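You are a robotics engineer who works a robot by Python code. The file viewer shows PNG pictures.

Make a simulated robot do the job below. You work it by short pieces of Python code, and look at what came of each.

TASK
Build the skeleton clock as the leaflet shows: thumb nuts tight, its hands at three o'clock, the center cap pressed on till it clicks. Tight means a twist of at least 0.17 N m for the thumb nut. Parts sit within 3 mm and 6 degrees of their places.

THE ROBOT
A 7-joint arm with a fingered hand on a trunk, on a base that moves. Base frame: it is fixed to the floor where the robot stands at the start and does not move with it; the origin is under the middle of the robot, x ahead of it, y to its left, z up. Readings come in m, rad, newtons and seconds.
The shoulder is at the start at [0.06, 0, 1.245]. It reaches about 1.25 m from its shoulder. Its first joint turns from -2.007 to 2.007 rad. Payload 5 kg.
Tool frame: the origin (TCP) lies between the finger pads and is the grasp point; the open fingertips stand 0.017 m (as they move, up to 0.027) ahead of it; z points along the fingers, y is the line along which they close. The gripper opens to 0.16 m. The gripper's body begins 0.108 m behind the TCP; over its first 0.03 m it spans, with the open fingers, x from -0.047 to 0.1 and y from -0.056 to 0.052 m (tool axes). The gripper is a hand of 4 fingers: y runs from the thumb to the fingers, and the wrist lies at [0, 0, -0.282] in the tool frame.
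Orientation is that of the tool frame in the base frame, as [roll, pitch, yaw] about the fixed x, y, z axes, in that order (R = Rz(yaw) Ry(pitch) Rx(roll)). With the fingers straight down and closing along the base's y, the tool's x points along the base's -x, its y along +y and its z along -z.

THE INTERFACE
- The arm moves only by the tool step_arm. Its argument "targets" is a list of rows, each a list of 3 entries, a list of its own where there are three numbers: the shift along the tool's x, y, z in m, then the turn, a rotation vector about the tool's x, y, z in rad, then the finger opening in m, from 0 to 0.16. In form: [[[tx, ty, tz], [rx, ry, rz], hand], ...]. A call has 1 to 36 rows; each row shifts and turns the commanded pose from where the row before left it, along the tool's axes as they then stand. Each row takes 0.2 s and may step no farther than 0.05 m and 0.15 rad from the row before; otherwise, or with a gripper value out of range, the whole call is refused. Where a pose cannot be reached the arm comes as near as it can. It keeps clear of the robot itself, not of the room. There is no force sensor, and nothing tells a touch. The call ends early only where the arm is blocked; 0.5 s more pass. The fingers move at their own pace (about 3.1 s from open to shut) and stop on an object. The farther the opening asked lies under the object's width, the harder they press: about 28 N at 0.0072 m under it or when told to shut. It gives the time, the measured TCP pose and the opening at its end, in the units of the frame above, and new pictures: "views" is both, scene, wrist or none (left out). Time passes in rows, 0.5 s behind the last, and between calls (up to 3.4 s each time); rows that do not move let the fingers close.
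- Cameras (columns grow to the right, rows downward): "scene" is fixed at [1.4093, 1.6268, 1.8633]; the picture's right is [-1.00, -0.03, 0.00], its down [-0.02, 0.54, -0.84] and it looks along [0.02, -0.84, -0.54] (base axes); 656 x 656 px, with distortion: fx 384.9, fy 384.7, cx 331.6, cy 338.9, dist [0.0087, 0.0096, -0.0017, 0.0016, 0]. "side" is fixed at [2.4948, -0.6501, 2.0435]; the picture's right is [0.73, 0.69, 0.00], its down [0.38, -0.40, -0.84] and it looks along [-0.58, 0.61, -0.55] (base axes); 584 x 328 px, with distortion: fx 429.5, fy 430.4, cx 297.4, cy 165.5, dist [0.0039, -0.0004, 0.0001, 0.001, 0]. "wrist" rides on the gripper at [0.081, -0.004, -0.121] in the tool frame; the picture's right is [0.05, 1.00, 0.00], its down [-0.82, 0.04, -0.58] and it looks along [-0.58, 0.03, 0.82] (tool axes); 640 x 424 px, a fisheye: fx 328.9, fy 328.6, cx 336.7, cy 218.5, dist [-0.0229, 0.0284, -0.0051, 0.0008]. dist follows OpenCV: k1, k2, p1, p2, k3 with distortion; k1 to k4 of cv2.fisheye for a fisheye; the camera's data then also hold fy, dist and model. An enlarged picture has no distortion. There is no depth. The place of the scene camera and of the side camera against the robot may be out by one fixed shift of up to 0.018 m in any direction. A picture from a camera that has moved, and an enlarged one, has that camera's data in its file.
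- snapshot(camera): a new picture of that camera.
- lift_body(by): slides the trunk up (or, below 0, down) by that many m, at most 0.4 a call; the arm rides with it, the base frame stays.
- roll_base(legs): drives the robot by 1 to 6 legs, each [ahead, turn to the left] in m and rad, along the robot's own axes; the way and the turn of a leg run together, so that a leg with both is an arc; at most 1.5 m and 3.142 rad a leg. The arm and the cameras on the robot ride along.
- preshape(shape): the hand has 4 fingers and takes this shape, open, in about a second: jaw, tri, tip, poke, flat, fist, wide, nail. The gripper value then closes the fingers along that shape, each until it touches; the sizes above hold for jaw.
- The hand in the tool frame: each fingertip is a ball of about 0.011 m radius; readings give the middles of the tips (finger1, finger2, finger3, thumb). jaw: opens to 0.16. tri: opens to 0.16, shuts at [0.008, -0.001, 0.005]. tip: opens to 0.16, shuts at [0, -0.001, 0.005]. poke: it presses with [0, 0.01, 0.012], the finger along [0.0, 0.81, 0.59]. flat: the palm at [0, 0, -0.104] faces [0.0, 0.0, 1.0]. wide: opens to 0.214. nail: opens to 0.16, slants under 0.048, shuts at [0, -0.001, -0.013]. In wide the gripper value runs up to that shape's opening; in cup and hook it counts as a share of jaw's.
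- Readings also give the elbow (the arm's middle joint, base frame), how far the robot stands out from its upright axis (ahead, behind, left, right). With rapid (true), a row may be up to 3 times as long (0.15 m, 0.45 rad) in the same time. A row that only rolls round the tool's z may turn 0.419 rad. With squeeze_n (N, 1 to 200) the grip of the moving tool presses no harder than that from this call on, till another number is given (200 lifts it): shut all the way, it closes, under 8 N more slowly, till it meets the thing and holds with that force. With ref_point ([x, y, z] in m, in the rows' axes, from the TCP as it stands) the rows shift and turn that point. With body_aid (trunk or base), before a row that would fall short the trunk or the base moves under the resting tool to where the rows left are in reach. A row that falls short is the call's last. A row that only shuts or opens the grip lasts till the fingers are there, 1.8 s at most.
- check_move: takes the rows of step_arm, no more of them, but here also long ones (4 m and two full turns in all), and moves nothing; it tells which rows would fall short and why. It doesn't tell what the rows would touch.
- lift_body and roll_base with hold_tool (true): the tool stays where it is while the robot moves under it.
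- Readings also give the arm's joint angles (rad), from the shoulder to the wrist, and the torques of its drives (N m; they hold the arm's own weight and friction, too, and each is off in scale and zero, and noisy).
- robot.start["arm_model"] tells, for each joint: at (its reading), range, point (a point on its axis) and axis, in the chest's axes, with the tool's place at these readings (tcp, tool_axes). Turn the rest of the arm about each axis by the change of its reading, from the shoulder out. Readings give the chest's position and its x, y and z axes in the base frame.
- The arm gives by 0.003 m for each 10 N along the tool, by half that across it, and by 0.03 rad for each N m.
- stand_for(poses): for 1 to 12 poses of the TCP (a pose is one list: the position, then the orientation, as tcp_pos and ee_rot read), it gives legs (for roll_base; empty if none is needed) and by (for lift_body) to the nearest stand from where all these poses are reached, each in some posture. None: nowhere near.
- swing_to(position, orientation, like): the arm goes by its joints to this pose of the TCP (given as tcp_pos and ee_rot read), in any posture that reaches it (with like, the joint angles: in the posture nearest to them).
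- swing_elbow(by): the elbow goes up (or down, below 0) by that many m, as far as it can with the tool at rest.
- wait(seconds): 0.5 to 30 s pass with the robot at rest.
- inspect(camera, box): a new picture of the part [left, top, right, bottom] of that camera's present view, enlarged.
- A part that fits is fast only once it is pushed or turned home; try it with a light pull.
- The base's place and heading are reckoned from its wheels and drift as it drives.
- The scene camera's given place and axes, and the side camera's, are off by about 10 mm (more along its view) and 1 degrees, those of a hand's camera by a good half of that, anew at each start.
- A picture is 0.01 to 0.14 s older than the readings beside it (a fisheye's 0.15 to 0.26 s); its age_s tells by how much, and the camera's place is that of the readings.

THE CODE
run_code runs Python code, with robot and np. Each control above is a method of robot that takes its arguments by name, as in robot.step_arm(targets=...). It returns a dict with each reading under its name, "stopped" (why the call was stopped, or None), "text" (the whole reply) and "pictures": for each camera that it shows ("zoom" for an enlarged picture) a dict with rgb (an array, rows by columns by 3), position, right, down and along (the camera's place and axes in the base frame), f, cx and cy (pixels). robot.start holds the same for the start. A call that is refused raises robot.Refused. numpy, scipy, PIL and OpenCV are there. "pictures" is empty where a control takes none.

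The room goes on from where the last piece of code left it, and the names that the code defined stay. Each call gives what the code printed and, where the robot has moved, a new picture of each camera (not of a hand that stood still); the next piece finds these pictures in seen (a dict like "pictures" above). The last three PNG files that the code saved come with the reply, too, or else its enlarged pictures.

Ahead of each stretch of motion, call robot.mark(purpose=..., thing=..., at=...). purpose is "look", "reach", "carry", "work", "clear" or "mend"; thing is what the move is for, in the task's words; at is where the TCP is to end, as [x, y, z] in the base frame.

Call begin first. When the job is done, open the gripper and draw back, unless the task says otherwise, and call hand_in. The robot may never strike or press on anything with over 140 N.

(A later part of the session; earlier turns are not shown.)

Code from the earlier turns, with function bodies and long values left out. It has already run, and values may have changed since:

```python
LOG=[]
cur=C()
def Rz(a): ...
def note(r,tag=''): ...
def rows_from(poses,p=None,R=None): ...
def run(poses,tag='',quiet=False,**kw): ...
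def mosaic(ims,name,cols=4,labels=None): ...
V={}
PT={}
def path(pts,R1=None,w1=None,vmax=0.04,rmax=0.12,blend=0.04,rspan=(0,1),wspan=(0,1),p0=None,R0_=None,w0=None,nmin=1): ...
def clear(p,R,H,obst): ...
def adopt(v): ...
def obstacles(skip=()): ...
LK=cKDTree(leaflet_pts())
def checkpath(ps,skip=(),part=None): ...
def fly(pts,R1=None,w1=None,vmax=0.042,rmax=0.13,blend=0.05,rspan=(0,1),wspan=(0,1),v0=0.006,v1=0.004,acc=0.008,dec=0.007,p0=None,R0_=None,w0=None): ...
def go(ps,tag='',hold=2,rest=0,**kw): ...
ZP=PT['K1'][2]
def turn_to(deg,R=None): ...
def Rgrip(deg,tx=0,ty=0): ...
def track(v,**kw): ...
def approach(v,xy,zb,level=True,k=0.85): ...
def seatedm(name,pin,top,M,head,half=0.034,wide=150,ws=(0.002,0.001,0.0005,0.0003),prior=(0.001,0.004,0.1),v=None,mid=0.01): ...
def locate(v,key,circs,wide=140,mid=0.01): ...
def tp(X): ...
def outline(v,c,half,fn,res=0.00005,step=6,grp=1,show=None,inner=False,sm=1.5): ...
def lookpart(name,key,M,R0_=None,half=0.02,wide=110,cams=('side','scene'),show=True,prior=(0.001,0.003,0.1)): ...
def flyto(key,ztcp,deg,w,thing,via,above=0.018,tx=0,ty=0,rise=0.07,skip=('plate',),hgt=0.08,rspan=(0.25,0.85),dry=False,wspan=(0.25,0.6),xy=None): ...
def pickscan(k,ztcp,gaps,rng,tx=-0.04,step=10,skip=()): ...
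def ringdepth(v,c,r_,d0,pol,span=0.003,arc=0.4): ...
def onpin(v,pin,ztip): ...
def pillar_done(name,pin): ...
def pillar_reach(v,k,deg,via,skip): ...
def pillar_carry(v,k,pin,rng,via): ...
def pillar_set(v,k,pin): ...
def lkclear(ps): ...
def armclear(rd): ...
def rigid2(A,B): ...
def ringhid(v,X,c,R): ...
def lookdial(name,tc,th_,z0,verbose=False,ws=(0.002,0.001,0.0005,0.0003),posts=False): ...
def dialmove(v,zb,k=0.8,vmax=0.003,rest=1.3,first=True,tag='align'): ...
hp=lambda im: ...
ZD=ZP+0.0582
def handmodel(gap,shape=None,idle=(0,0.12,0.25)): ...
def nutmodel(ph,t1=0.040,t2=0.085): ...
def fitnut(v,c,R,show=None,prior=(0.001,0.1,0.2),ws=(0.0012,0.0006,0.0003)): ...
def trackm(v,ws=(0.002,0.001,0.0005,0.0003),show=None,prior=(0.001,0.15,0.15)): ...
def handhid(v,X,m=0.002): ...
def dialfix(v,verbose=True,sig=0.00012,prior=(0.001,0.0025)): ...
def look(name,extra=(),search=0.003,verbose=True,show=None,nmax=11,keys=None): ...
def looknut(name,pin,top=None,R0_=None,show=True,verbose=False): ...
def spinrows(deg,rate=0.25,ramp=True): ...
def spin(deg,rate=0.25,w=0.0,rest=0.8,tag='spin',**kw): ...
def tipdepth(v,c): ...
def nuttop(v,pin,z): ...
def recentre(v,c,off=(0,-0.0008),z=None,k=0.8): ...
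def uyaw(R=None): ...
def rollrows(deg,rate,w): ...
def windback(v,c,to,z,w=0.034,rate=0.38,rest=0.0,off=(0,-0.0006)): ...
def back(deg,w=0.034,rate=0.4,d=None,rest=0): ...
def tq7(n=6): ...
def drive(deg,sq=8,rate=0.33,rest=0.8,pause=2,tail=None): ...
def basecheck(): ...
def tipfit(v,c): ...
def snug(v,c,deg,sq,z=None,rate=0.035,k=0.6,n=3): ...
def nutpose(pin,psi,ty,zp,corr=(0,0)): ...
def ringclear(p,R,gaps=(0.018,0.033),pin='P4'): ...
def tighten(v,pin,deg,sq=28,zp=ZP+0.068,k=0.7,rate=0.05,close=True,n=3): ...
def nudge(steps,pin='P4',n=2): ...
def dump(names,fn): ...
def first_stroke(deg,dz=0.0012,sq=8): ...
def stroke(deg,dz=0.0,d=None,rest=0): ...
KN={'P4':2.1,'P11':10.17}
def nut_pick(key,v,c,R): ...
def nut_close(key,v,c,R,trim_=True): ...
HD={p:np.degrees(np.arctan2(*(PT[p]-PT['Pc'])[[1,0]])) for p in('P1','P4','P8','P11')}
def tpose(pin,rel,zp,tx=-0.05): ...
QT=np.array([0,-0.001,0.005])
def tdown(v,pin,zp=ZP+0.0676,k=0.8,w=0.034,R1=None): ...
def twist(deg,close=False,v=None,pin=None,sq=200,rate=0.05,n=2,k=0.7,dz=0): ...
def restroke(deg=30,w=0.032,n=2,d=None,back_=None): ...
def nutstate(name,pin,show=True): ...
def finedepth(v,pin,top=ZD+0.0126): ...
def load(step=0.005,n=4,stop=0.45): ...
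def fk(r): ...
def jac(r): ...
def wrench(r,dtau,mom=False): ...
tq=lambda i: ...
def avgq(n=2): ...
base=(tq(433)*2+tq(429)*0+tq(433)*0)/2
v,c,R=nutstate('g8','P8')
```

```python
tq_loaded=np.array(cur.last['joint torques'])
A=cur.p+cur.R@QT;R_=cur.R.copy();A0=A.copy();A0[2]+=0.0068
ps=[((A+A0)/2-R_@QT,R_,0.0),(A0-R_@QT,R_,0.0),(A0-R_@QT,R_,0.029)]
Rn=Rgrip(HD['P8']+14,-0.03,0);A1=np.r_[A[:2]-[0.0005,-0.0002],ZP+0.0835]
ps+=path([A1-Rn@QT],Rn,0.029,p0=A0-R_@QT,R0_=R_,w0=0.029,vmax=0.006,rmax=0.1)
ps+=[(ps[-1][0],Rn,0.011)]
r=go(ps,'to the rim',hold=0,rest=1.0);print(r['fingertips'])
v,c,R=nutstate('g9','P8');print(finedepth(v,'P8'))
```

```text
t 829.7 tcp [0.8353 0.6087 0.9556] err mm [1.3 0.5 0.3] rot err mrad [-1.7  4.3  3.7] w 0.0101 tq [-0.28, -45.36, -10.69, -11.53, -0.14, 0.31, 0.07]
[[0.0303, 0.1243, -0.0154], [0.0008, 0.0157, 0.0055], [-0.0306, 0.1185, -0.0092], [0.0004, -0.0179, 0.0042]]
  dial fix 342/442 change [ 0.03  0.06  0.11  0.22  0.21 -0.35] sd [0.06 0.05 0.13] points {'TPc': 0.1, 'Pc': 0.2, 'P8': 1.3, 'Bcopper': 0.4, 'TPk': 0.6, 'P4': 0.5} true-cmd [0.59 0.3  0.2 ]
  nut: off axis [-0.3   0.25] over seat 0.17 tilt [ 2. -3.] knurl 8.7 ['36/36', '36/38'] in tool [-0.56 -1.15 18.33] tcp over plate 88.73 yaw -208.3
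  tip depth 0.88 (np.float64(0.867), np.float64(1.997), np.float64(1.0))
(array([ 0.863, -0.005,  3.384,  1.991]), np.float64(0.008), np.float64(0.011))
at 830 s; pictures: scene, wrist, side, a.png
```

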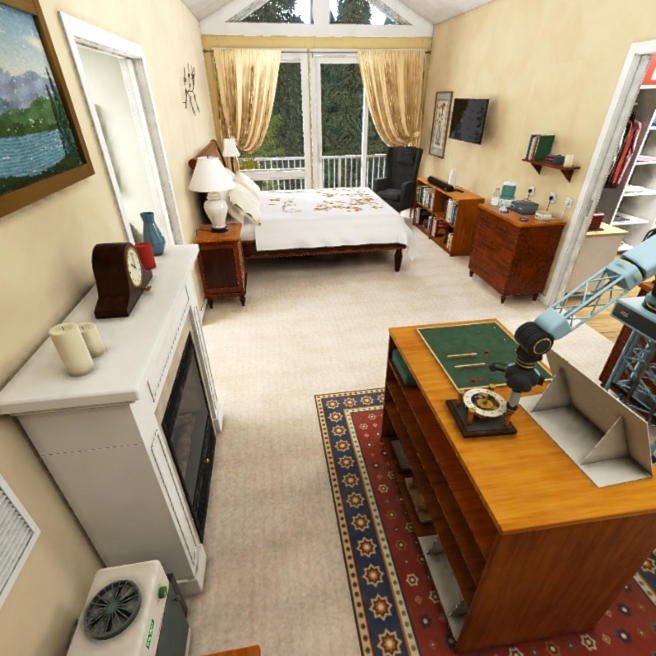

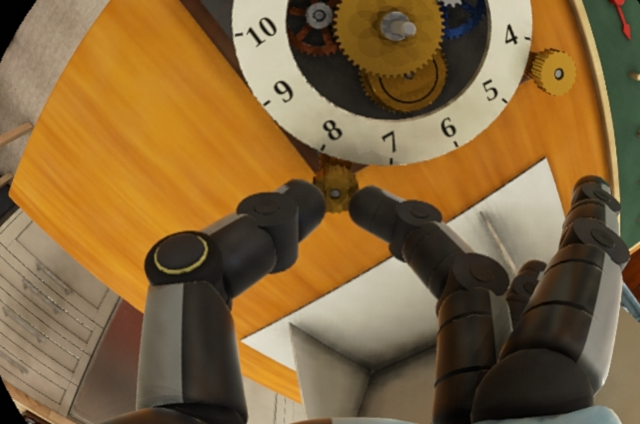

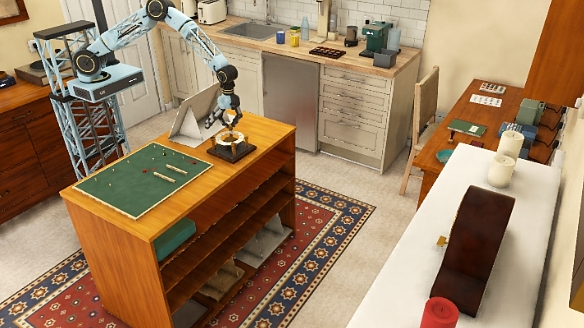

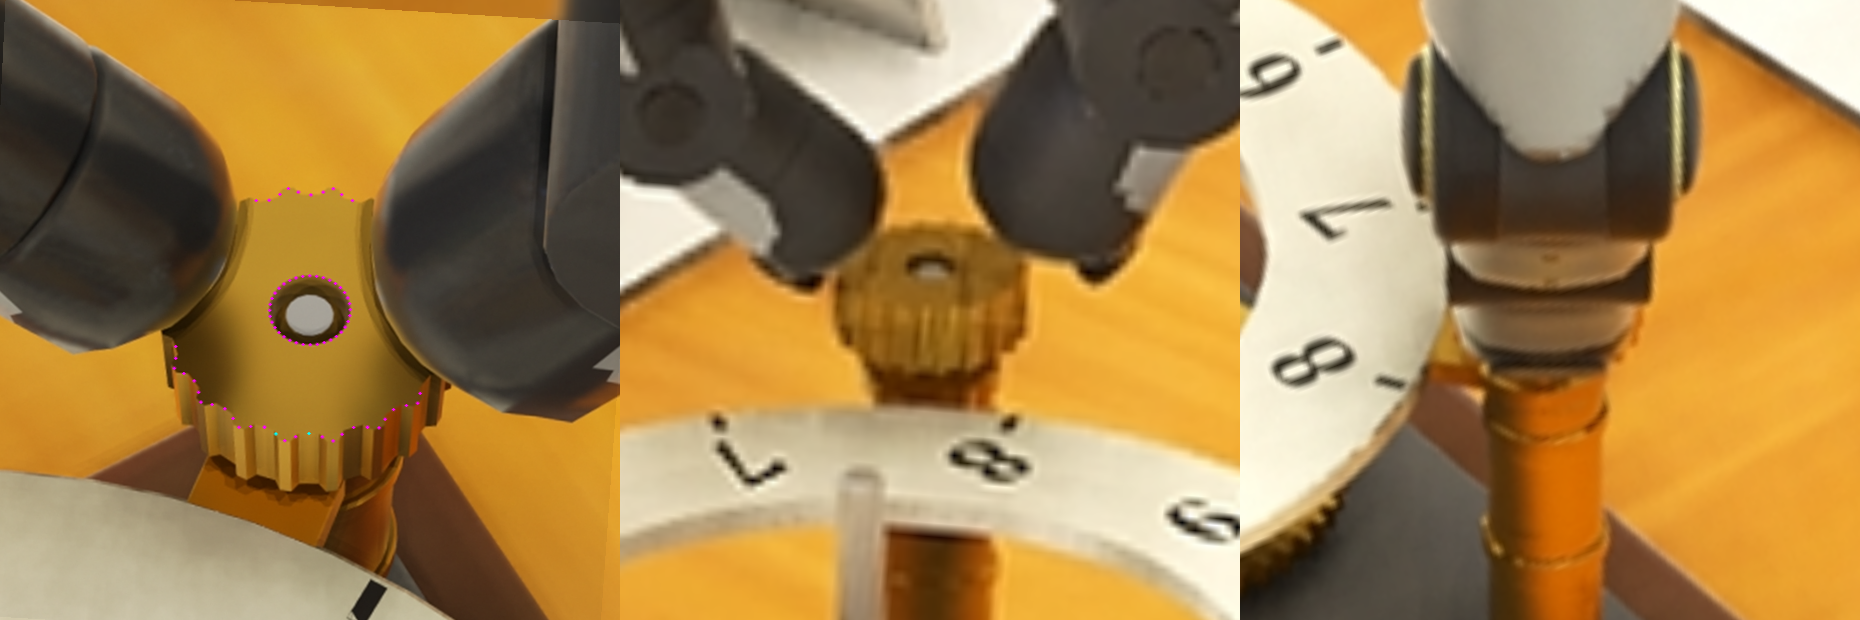

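```python
def farnut(v,pin,sh=None,shoot=False):
    c0=np.r_[PT[pin][:2],ZD+0.0127]
    if shoot: v.shoot(c0,80)
    c,R,info=fitnut(v,c0,np.eye(3),prior=(0.0007,0.02,0.3),show=sh)
    print(pin,'knurl',round(np.degrees(np.arctan2(R[1,0],R[0,0]))%18,2),'was',KN[pin],info,'over seat',round((c[2]-ZD-0.012)*1e3,2),finedepth(v,pin,c[2]))
sh=[];farnut(v,'P4',sh,True)
for n,p in (('g0','P4'),('g1','P4'),('g2','P11'),('g3','P11'),('g8','P11'),('nB5','P11'),('nA5','P11'),('nA8','P4')):
    try: print(n,end=' ');farnut(V[n],p)
    except Exception as e: print('err',e)
ims=[V[n].top(np.r_[PT['P8'][:2],ZD+0.0126],0.0045,0.00002) for n in ('g1','g2','g8','g9')]
mosaic([np.clip(i.astype(float)*1.5,0,255).astype(np.uint8) for i in ims],'a.png',4)
```

```text
P4 knurl 4.97 was 2.1 ['36/36', '80/80'] over seat 0.61 (array([ 0.88 , -0.003,  3.376,  2.001]), np.float64(0.006), np.float64(0.009))
g0 P4 knurl 4.94 was 2.1 ['36/36', '79/80'] over seat 0.77 (array([0.878, 0.001, 3.371, 2.004]), np.float64(0.008), np.float64(0.011))
g1 P4 knurl 4.91 was 2.1 ['36/36', '79/80'] over seat 0.54 (array([ 0.884, -0.001,  3.374,  2.008]), np.float64(0.007), np.float64(0.01))
g2 P11 knurl 11.63 was 10.17 ['15/36', '30/80'] over seat 3.89 (array([1.571, 0.146, 4.678, 2.12 ]), np.float64(0.119), np.float64(0.071))
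g3 P11 knurl 11.72 was 10.17 ['35/36', '71/80'] over seat 0.66 (array([0.847, 0.003, 3.379, 1.992]), np.float64(0.006), np.float64(0.008))
g8 P11 knurl 11.73 was 10.17 ['36/36', '70/80'] over seat 0.55 (array([0.845, 0.002, 3.383, 1.994]), np.float64(0.005), np.float64(0.009))
nB5 P11 knurl 11.56 was 10.17 ['35/36', '70/80'] over seat 0.83 (array([0.903, 0.   , 3.375, 1.99 ]), np.float64(0.007), np.float64(0.008))
nA5 P11 knurl 10.54 was 10.17 ['33/36', '75/80'] over seat 0.66 (array([0.878, 0.001, 3.375, 1.99 ]), np.float64(0.011), np.float64(0.011))
nA8 P4 knurl 4.09 was 2.1 ['36/36', '79/80'] over seat 0.63 (array([ 0.813, -0.   ,  3.381,  2.006]), np.float64(0.009), np.float64(0.01))
at 830 s; pictures: a.png
```

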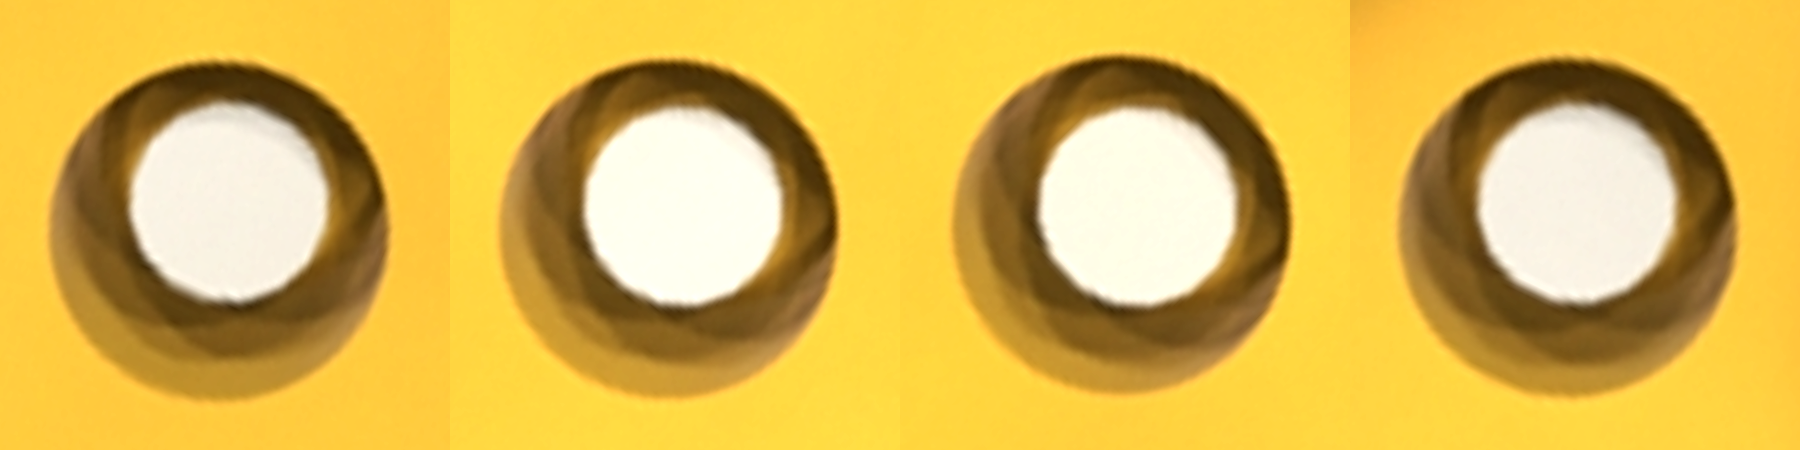

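```python
def knurl(v,pin,shoot=True):
    c0=np.r_[PT[pin][:2],ZD+0.0127]
    if shoot: v.shoot(c0,80)
    c,R,info=fitnut(v,c0,np.eye(3),prior=(0.0007,0.005,0.3));return round(np.degrees(np.arctan2(R[1,0],R[0,0]))%18,2),finedepth(v,pin,c[2])[0][0]
print(cur.last['time_s'],knurl(v,'P8'),knurl(v,'P4'))
for s_ in (6,):
    r=note(robot.wait(seconds=s_),'wait');v=look('g9w',extra=[np.r_[PT['P8'][:2],ZD+0.012]],verbose=False)
    print(r['time_s'],knurl(v,'P8'),knurl(v,'P4'))
mosaic([v.virt(np.r_[PT['P8'][:2],ZD+0.012],0.03,500)],'a.png')
```

```text
829.7 (np.float64(8.71), np.float64(0.871)) (np.float64(5.0), np.float64(0.88))
  dial fix 343/442 change [ 0.03  0.06  0.11  0.23  0.21 -0.35] sd [0.06 0.05 0.13] points {'TPc': 0.1, 'Pc': 0.2, 'P8': 1.3, 'Bcopper': 0.4, 'TPk': 0.6, 'P4': 0.5} true-cmd [0.62 0.3  0.18]
835.7 (np.float64(8.75), np.float64(0.866)) (np.float64(5.02), np.float64(0.884))
at 836 s; pictures: scene, wrist, side, a.png
```

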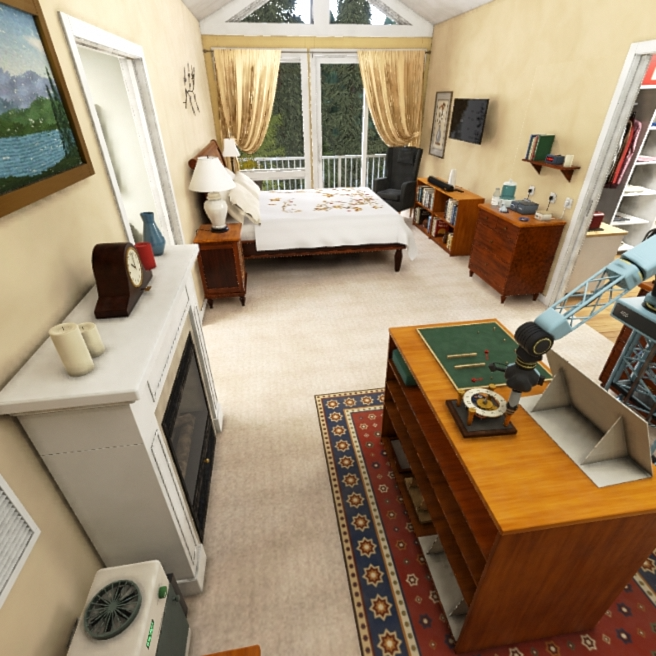

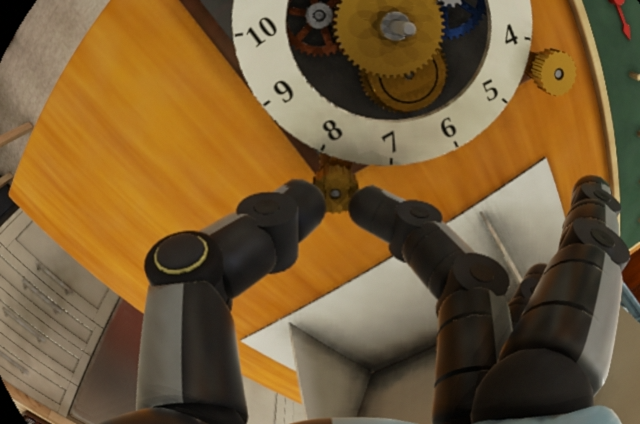

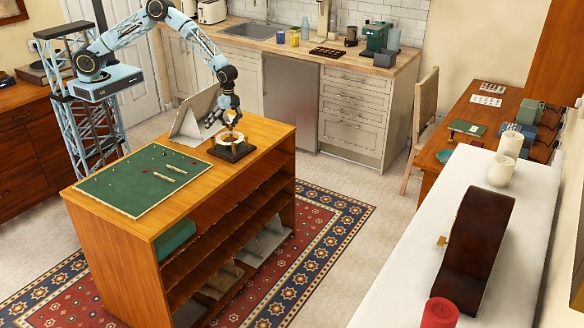

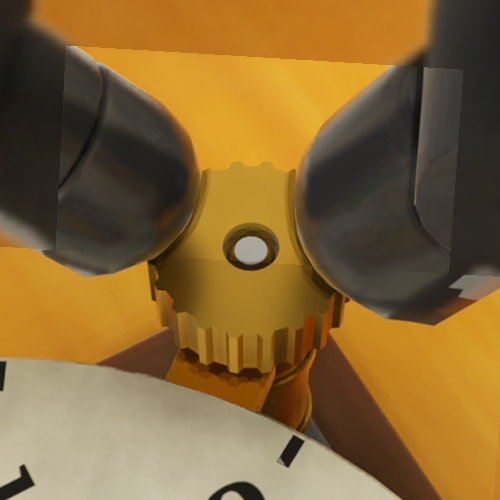

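```python
base=np.mean([LOG[-1][1]['joint torques'],LOG[-2][1]['joint torques']],0);base[6]=0.09;print(base)
def W(r=None): r=r or cur.last;return wrench(r,np.array(r['joint torques'])-base)[0]
adopt(v);P=cur.p+cur.R@QT;d=np.r_[(PT['P8']-P)[:2]*0.7,0]
p0=cur.p.copy()
ps=[(p0+d-[0,0,z],cur.R,w_) for z,w_ in ((0.002,0.011),(0.004,0.011),(0.0065,0.011),(0.009,0.007),(0.011,0.007))]
r=go(ps,'press',hold=0,rest=0.5);print(W(),r['fingertips'],r['width'])
v,c,R=nutstate('h0','P8')
```

```text
[ -0.145 -45.41  -10.67  -11.415  -0.135   0.3     0.09 ]
t 837.6 tcp [0.8341 0.6081 0.9507] err mm [-0.3 -0.3  6.3] rot err mrad [ 2.6  0.4 -0.9] w 0.0105 tq [0.59, -36.54, -8.78, -8.29, 0.04, -0.67, 0.06]
[ 2.12 -2.62 13.25 -0.03] [[0.0298, 0.1026, 0.0016], [0.0004, 0.0127, 0.0048], [-0.0301, 0.1037, 0.002], [-0.0004, -0.0132, 0.0017]] 0.0105
  dial fix 398/442 change [ 0.05  0.08  0.24  0.68  0.54 -0.51] sd [0.06 0.06 0.15] points {'TPc': 0.2, 'Pc': 0.1, 'Bcopper': 0.9, 'P4': 1.0} true-cmd [-0.8  -0.73  7.02]
  nut: off axis [-0.3  0.3] over seat 0.16 tilt [ 3. -1.] knurl 8.68 ['17/17', '25/27'] in tool [-0.09 -2.32 14.3 ] tcp over plate 84.73 yaw -208.3
  tip depth 0.76 (np.float64(0.66), np.float64(1.987), np.float64(0.59))
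at 838 s; pictures: scene, wrist, side, a.png
```

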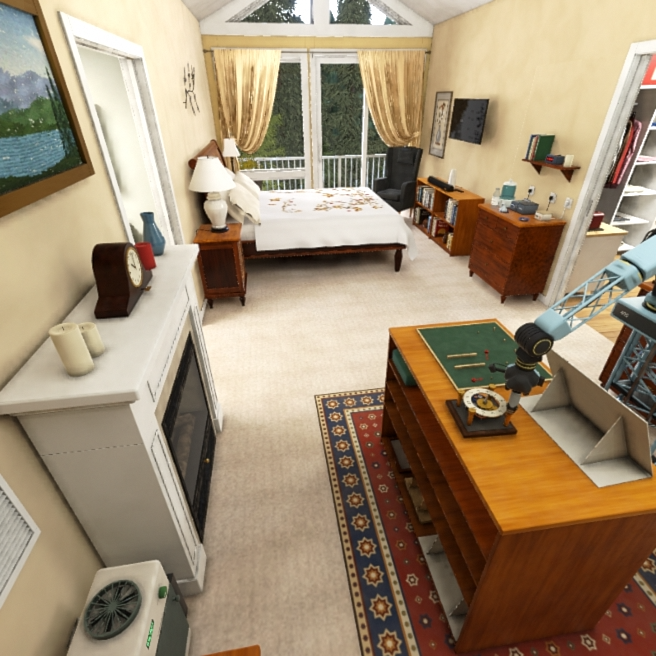

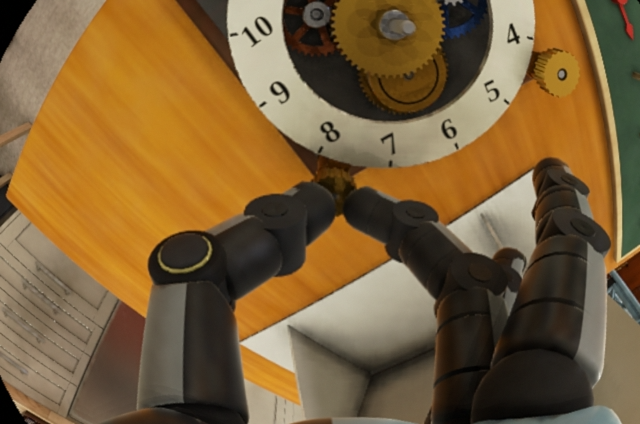

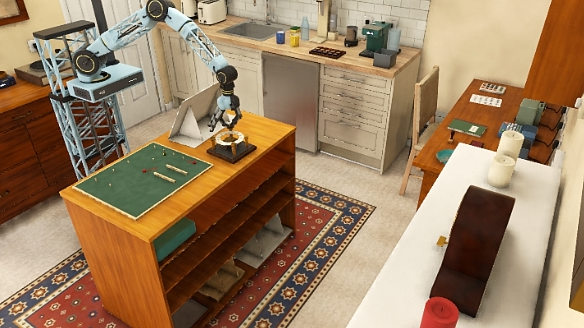

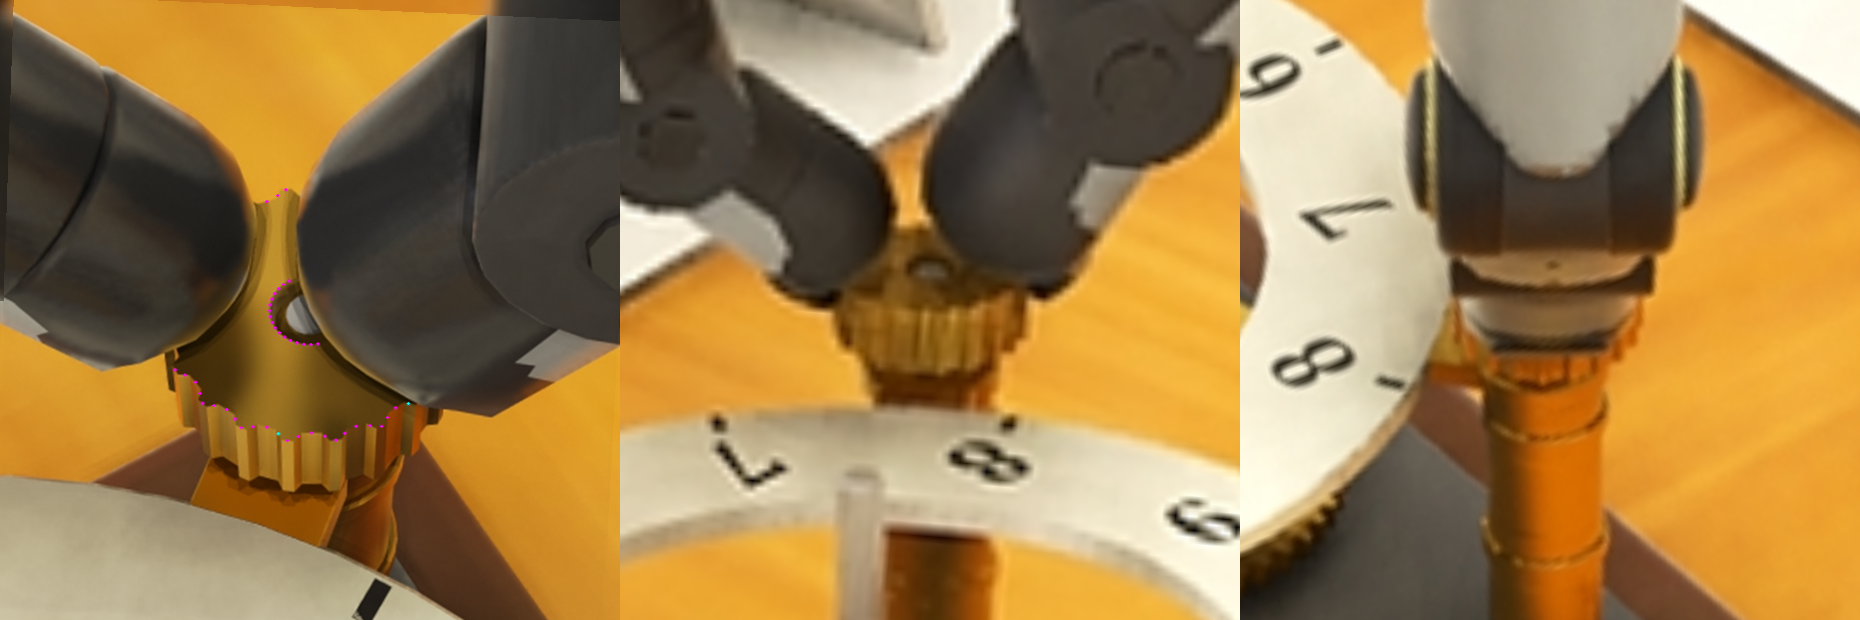

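```python
def ptwist(deg,dz=0.0,w=None,n=2,rate=0.05,nz=3,d=(0,0)):
    w=cur.w if w is None else w;R_=cur.R.copy();Q=np.array([0,-0.001,0.014]);A=cur.p+R_@Q;ps=[]
    if dz or np.any(d):
        D=np.r_[d,-dz];ps=[(A+D*s-R_@Q,R_,w) for s in np.linspace(0,1,nz+1)[1:]];A=A+D
    if deg:
        a_=np.radians(deg)-0.03;m=int(np.ceil(a_/rate));st=np.cumsum([a_/m]*m+[0.015,0.01,0.005])
        ps+=[(A-Rz(-s)@R_@Q,Rz(-s)@R_,w) for s in st]
    r=run(ps,'press and turn');out=[W(r)]+[W(note(robot.wait(seconds=0.5),'wait')) for i in range(n)]
    print('  wrench',*out);print('  ',cur.last['fingertips'][1],cur.last['fingertips'][3],cur.last['width']);return out
o=ptwist(10,dz=0.008)
v,c,R=nutstate('h1','P8')
```

```text
t 839.9 tcp [0.8342 0.6082 0.9501] err mm [-0.1 -0.2 13.7] rot err mrad [ 4.9 -6.9  7.6] w 0.0115 tq [0.04, -25.31, -5.14, -4.23, 0.66, -1.0, 0.33]
  wrench [ 1.04 -5.04 28.85  0.24] [ 1.   -4.89 29.49  0.25] [ 0.98 -4.93 29.09  0.22]
   [-0.0002, 0.0137, 0.0056] [-0.0006, -0.0109, 0.0019] 0.0122
  dial fix 308/391 change [ 0.04  0.06  0.24  0.71  0.53 -0.46] sd [0.06 0.05 0.14] points {'TPc': 0.5, 'Bcopper': 0.6, 'TPk': 1.0, 'P4': 0.8, 'Pc': 0.3} true-cmd [-0.58 -0.09 14.46]
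  nut: off axis [-0.25  0.32] over seat 0.12 tilt [ 5. -1.] knurl 0.18 ['10/10', '22/24'] in tool [-0.12 -1.6  13.81] tcp over plate 84.17 yaw -218.0
  tip depth 0.8 (np.float64(0.689), np.float64(1.953), np.float64(0.61))
at 841 s; pictures: scene, wrist, side, a.png
```

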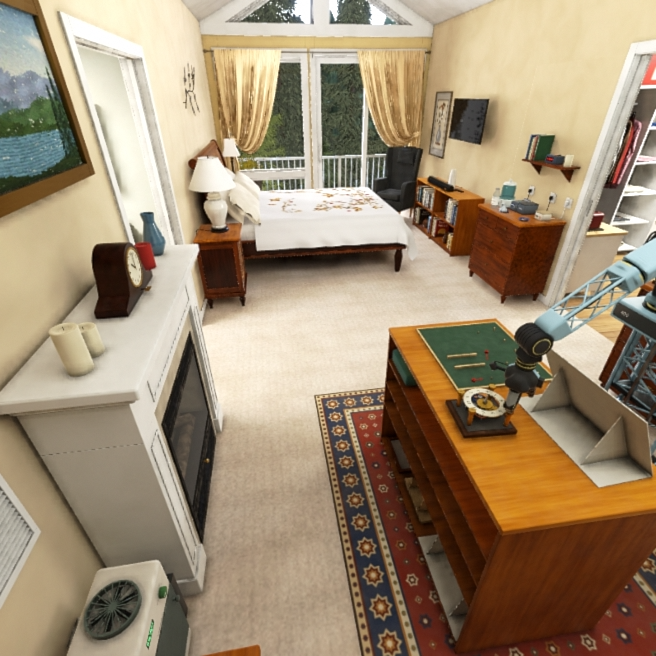

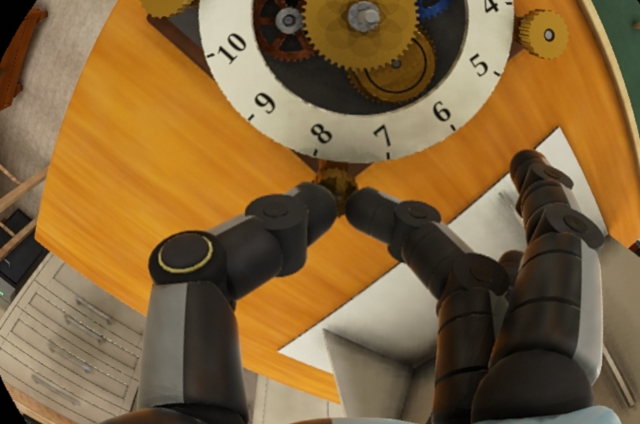

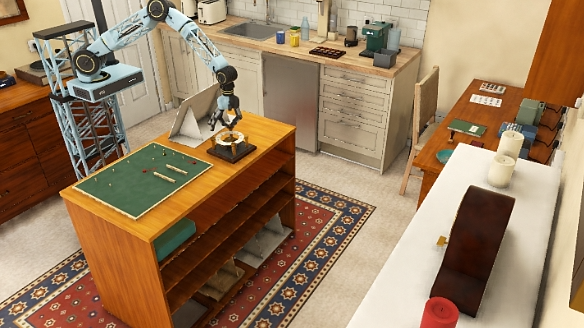

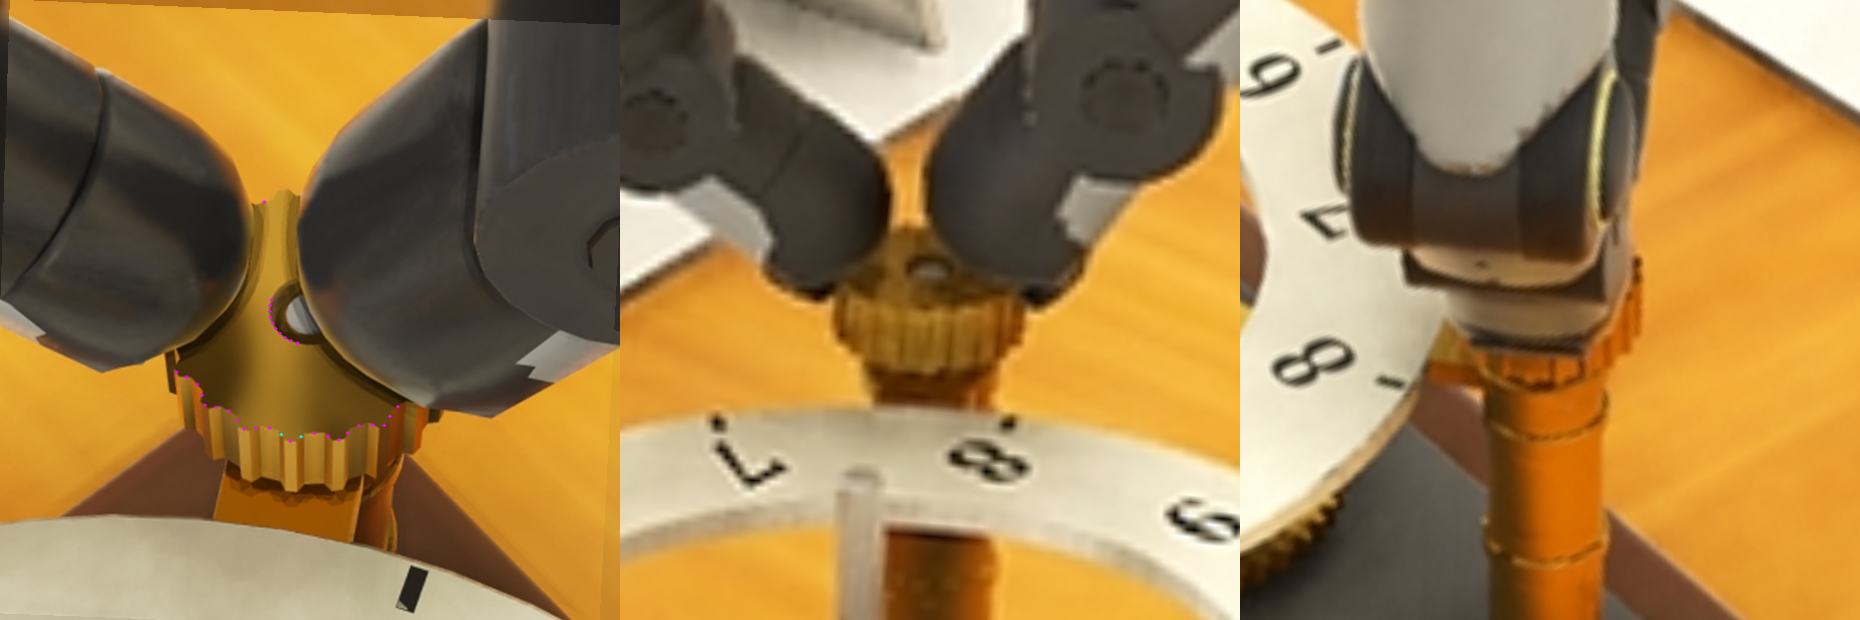

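```python
o=ptwist(7)
v,c,R=nutstate('h2','P8')
```

```text
t 841.9 tcp [0.8343 0.6082 0.95  ] err mm [ 0.  -0.2 13.6] rot err mrad [ 5.4 -4.6 10.8] w 0.0122 tq [0.22, -24.64, -6.12, -4.56, 0.63, -0.91, 0.4]
  wrench [ 0.83 -4.57 28.85  0.31] [ 1.36 -4.26 29.06  0.27] [ 1.31 -4.38 28.83  0.27]
   [-0.0002, 0.0137, 0.0056] [-0.0006, -0.0109, 0.0019] 0.0122
  dial fix 373/388 change [ 0.04  0.18  0.15 -0.41  0.89 -1.44] sd [0.06 0.07 0.15] points {'TPc': 1.3, 'P11': 0.7, 'Bcopper': 0.6, 'TPk': 0.9} true-cmd [-0.57  0.02 14.28]
  nut: off axis [-0.2   0.41] over seat 0.06 tilt [ 0. -0.] knurl 11.76 ['10/10', '22/24'] in tool [-0.09 -1.64 13.69] tcp over plate 83.99 yaw -224.7
  tip depth 0.42 (np.float64(0.644), np.float64(1.998), np.float64(0.56))
at 843 s; pictures: scene, wrist, side, a.png
```

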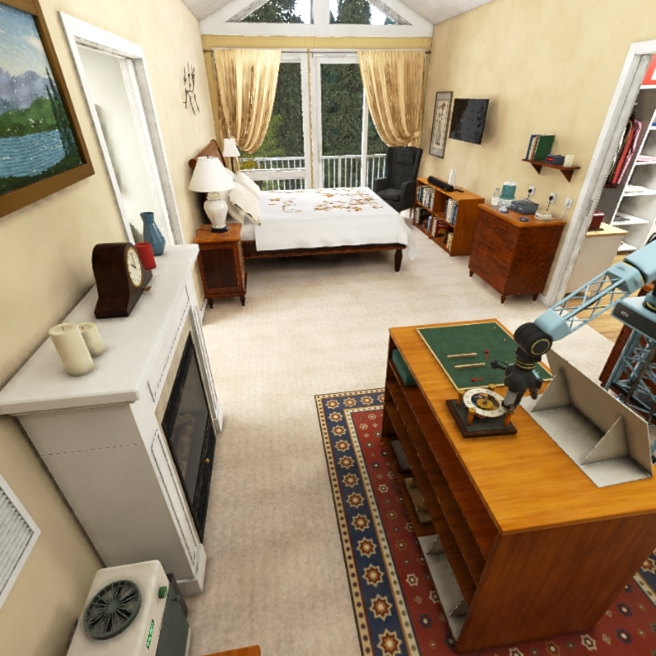

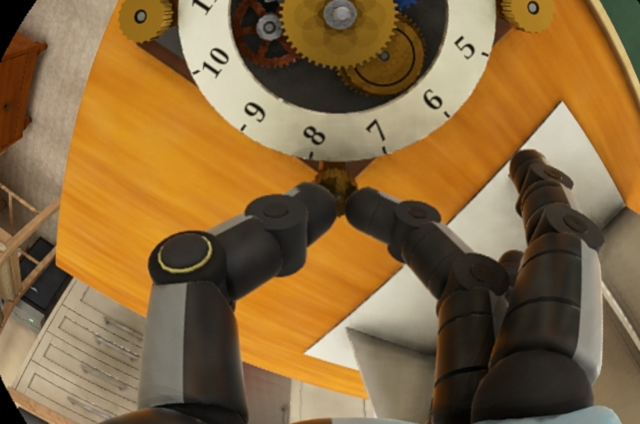

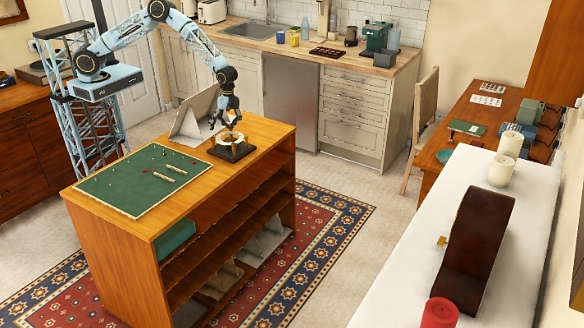

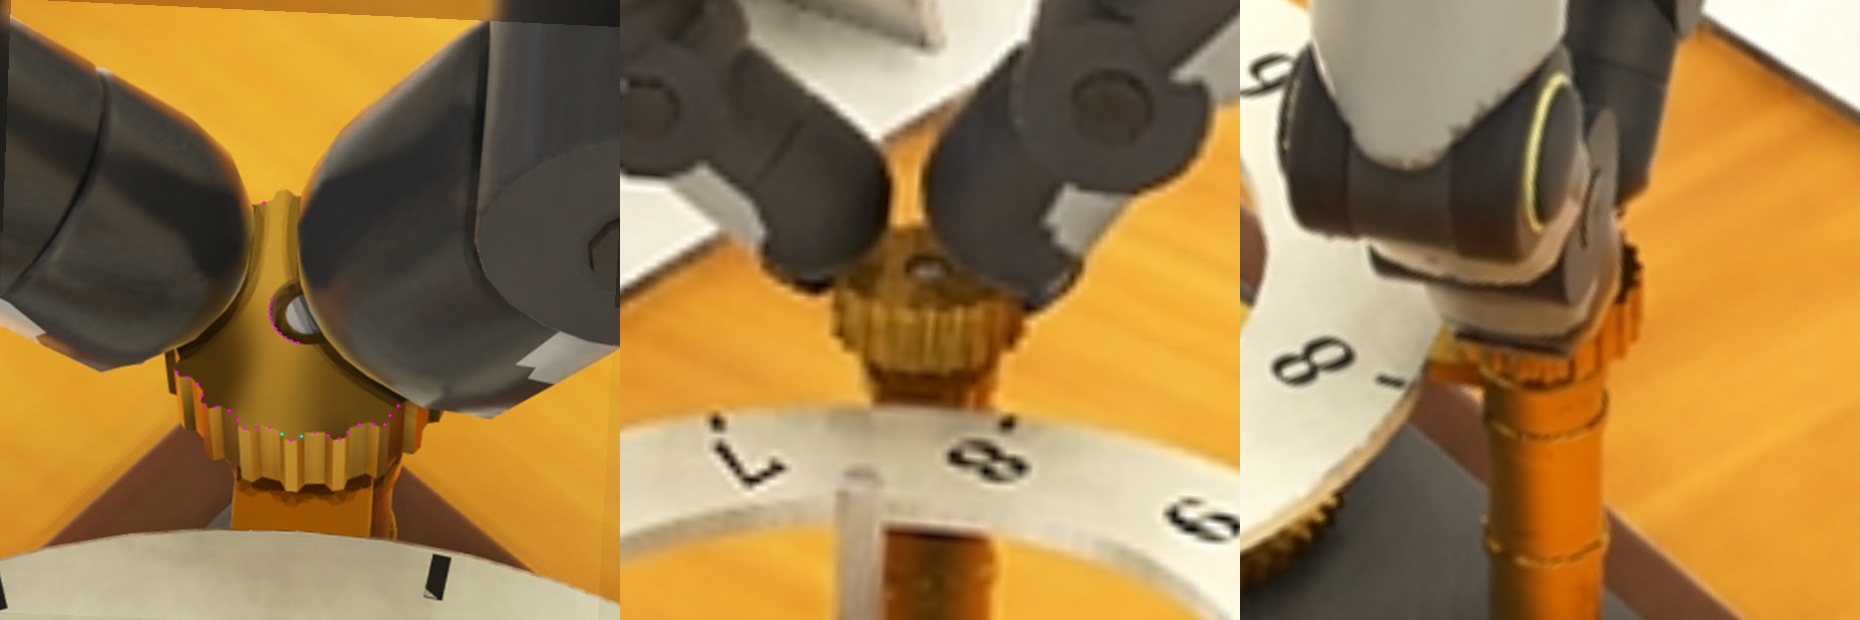

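```python
KN['P8']=11.76
def to_nut(frm,pin,rel,via=None):
    Rn=Rgrip(HD[pin]+rel,-0.03,0);g=np.r_[PT[pin][:2],ZP+0.086]-Rn@QT
    robot.mark(purpose='clear',thing='thumb nut',at=list(np.r_[cur.p[:2],ZP+0.11]))
    up=[(np.r_[cur.p[:2],z],cur.R,w_) for z,w_ in zip(np.linspace(cur.p[2],ZP+0.085,4)[1:],(0.007,0.011,0.011))]
    p0=up[-1][0];pts=[np.r_[p0[:2],ZP+0.117]]+(via or [])+[np.r_[g[:2],ZP+0.117],g]
    ps=fly(pts,turn_to(HD[pin]+rel,Rn),0.011,rspan=(0.1,0.88),blend=0.018,v0=0.005,vmax=0.025,p0=p0,w0=0.011)
    sv_=cur.p.copy();cur.p=p0;checkpath(ps[1:],skip=('plate',frm,'nut'+frm));cur.p=sv_
    txt=robot.check_move(targets=rows_from(up+ps))['text'].split('\n')[0];print(txt)
    if 'every row' not in txt: return None
    robot.mark(purpose='reach',thing='thumb nut',at=list(g-[0,0,0.007]))
    return go(up+ps,'to nut',hold=0,rest=1.2)
for pin,a,b in (('P4',10,-50),('P1',-12,-95),('P11',10,-65)):
    ob=obstacles(['plate',pin,'pil'+pin,'nut'+pin]);H=handmodel(0.004)[0];out=[]
    for rel in np.linspace(a,b,7):
        R_=Rgrip(HD[pin]+rel,-0.03,0);p=np.r_[PT[pin][:2],ZP+0.079]-R_@QT;d=clear(p,R_,H[54:],ob);out.append((round(d[0]*1e3),d[1],round((LK.query(H[:,:3]@R_.T+p)[0]-H[:,3]).min()*1e3)))
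    print(pin,out)
r=to_nut('P8','P4',10)
v,c,R=nutstate('h3','P4')
```

```text
P4 [(24, 'ring', 108), (35, 'ring', 107), (46, 'ring', 109), (56, 'ring', 112), (66, 'ring', 117), (74, 'ring', 123), (82, 'ring', 125)]
P1 [(30, 'nutP11', 230), (52, 'nutP11', 234), (72, 'nutP11', 239), (83, 'lugP1', 243), (83, 'lugP1', 237), (83, 'lugP1', 233), (83, 'lugP1', 233)]
P11 [(24, 'ring', 230), (37, 'ring', 219), (51, 'ring', 211), (63, 'ring', 208), (74, 'ring', 209), (83, 'lugP11', 214), (83, 'lugP11', 223)]
rows 18 least clearance mm 4.0 nutP4 row 17 leaflet 63
every row is in reach
t 849.0 tcp [0.8534 0.4734 0.9578] err mm [-0.8 -0.6  0. ] rot err mrad [-1.9 -7.4 -5.1] w 0.0114 tq [-0.23, -42.85, -3.15, -11.52, -0.09, 0.13, 0.06]
  dial fix 231/352 change [-0.02  0.03  0.02  0.05  0.    0.  ] sd [0.05 0.04 0.11] points {'hourh': 0.3, 'minh': 0.2, 'TPc': 0.6, 'Pc': 0.2, 'P4': 0.4, 'Bblue': 0.5, 'TPb': 0.7, 'P1': 0.4} true-cmd [-0.5  -1.63  0.26]
  nut: off axis [-0.09 -0.19] over seat 0.32 tilt [ 1. -0.] knurl 4.99 ['36/36', '43/47'] in tool [ 1.47 -1.77 20.72] tcp over plate 91.29 yaw -111.8
  tip depth 0.9 (np.float64(0.887), np.float64(1.996), np.float64(1.0))
at 849 s; pictures: scene, wrist, side, a.png
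```

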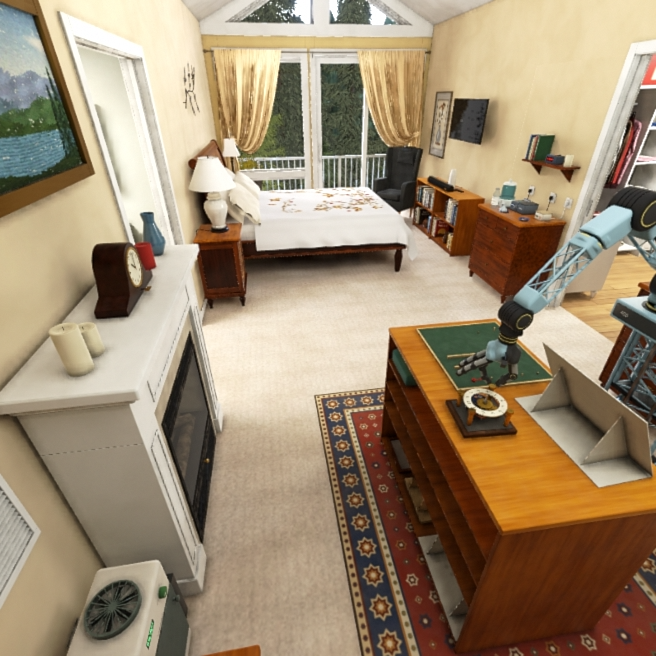

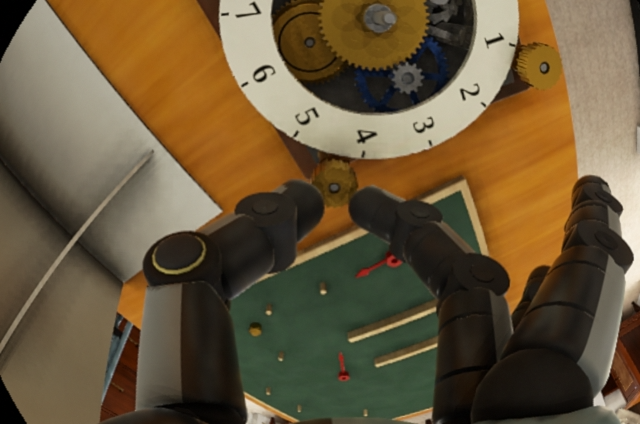

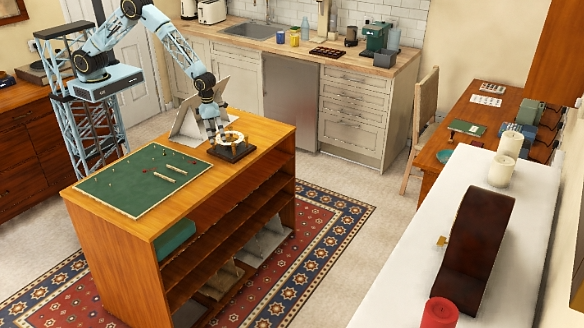

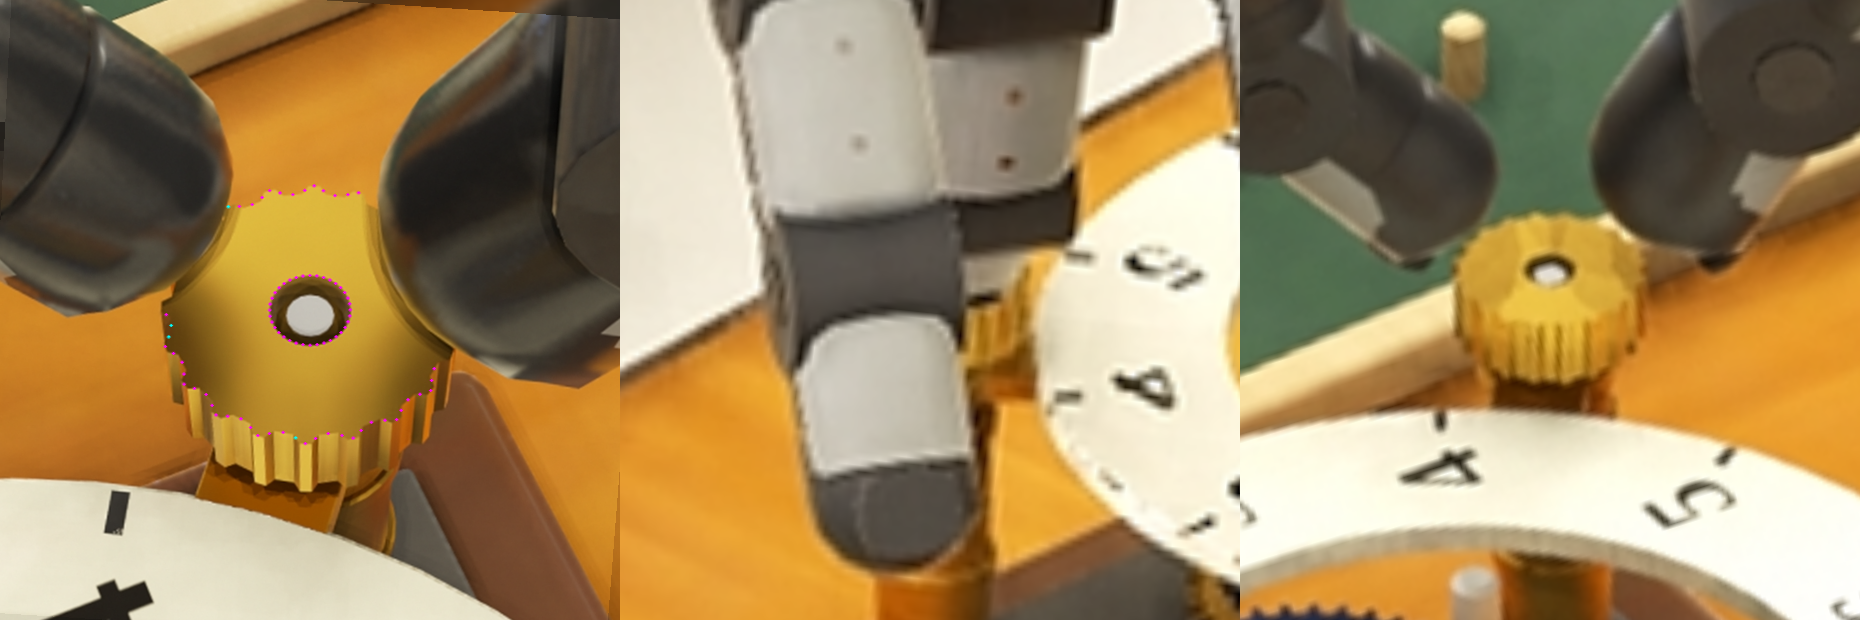

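```python
def press_on(v,c,deg,zcmd=None,k=0.8):
    global base
    base=np.array(cur.last['joint torques']);base[6]=0.09
    adopt(v);Q=np.array([0,-0.0011,0.015]);P=cur.p+cur.R@Q;xy=cur.p[:2]+(c[:2]-P[:2])*k;top=ZD+0.0126;R_=cur.R.copy()
    robot.mark(purpose='work',thing='thumb nut',at=list(np.r_[xy,top+0.0135]))
    zs=[(max(cur.p[2]-0.0025,top+0.017),0.011),(top+0.0155,0.011),(top+0.0135,0.011),(top+0.011,0.011),(top+0.0085,0.007),(top+0.006,0.007),(top+0.0035,0.007),(top+0.001,0.007),(top-0.001,0.007)]
    ps=[(np.r_[xy,z],R_,w_) for z,w_ in zs];Q=np.array([0,-0.001,0.014]);A=ps[-1][0]+R_@Q
    a_=np.radians(deg)-0.03;m=int(np.ceil(a_/0.07));st=np.cumsum([a_/m]*m+[0.015,0.01,0.005])
    ps+=[(A-Rz(-s)@R_@Q,Rz(-s)@R_,0.007) for s in st]
    r=run(ps,'press and turn');out=[W(r)]+[W(note(robot.wait(seconds=0.5),'wait')) for i in range(2)]
    print('  wrench',*out);print('  ',cur.last['fingertips'][1],cur.last['fingertips'][3],cur.last['width']);return out
o=press_on(v,c,35)
v,c,R=nutstate('h4','P4')
```

```text
t 853.5 tcp [0.8561 0.4741 0.9505] err mm [ 2.5  0.7 14. ] rot err mrad [-1.5 -0.9 11. ] w 0.0126 tq [-2.34, -22.01, 0.41, -2.67, 1.36, -0.06, 0.38]
  wrench [ 2.16 -4.34 29.2   0.3 ] [ 2.12 -4.03 29.43  0.28] [ 2.22 -4.3  29.42  0.29]
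   [0.0004, 0.0135, 0.0043] [0.0003, -0.0126, 0.0002] 0.0126
  dial fix 140/383 change [-0.02  0.03 -0.02 -0.14  0.23  0.06] sd [0.06 0.04 0.08] points {'TPc': 0.4, 'Pc': 0.6, 'Bblue': 0.7, 'TPb': 0.3, 'P8': 0.1, 'hourh': 0.6} true-cmd [ 1.35 -0.24 13.71]
  nut: off axis [-0.03  0.03] over seat 0.52 tilt [-1. -2.] knurl 7.54 ['12/12', '23/25'] in tool [-0.65 -2.36 12.71] tcp over plate 83.51 yaw -146.1
  tip depth 1.0 (np.float64(0.717), np.float64(1.931), np.float64(0.69))
at 855 s; pictures: scene, wrist, side, a.png
```

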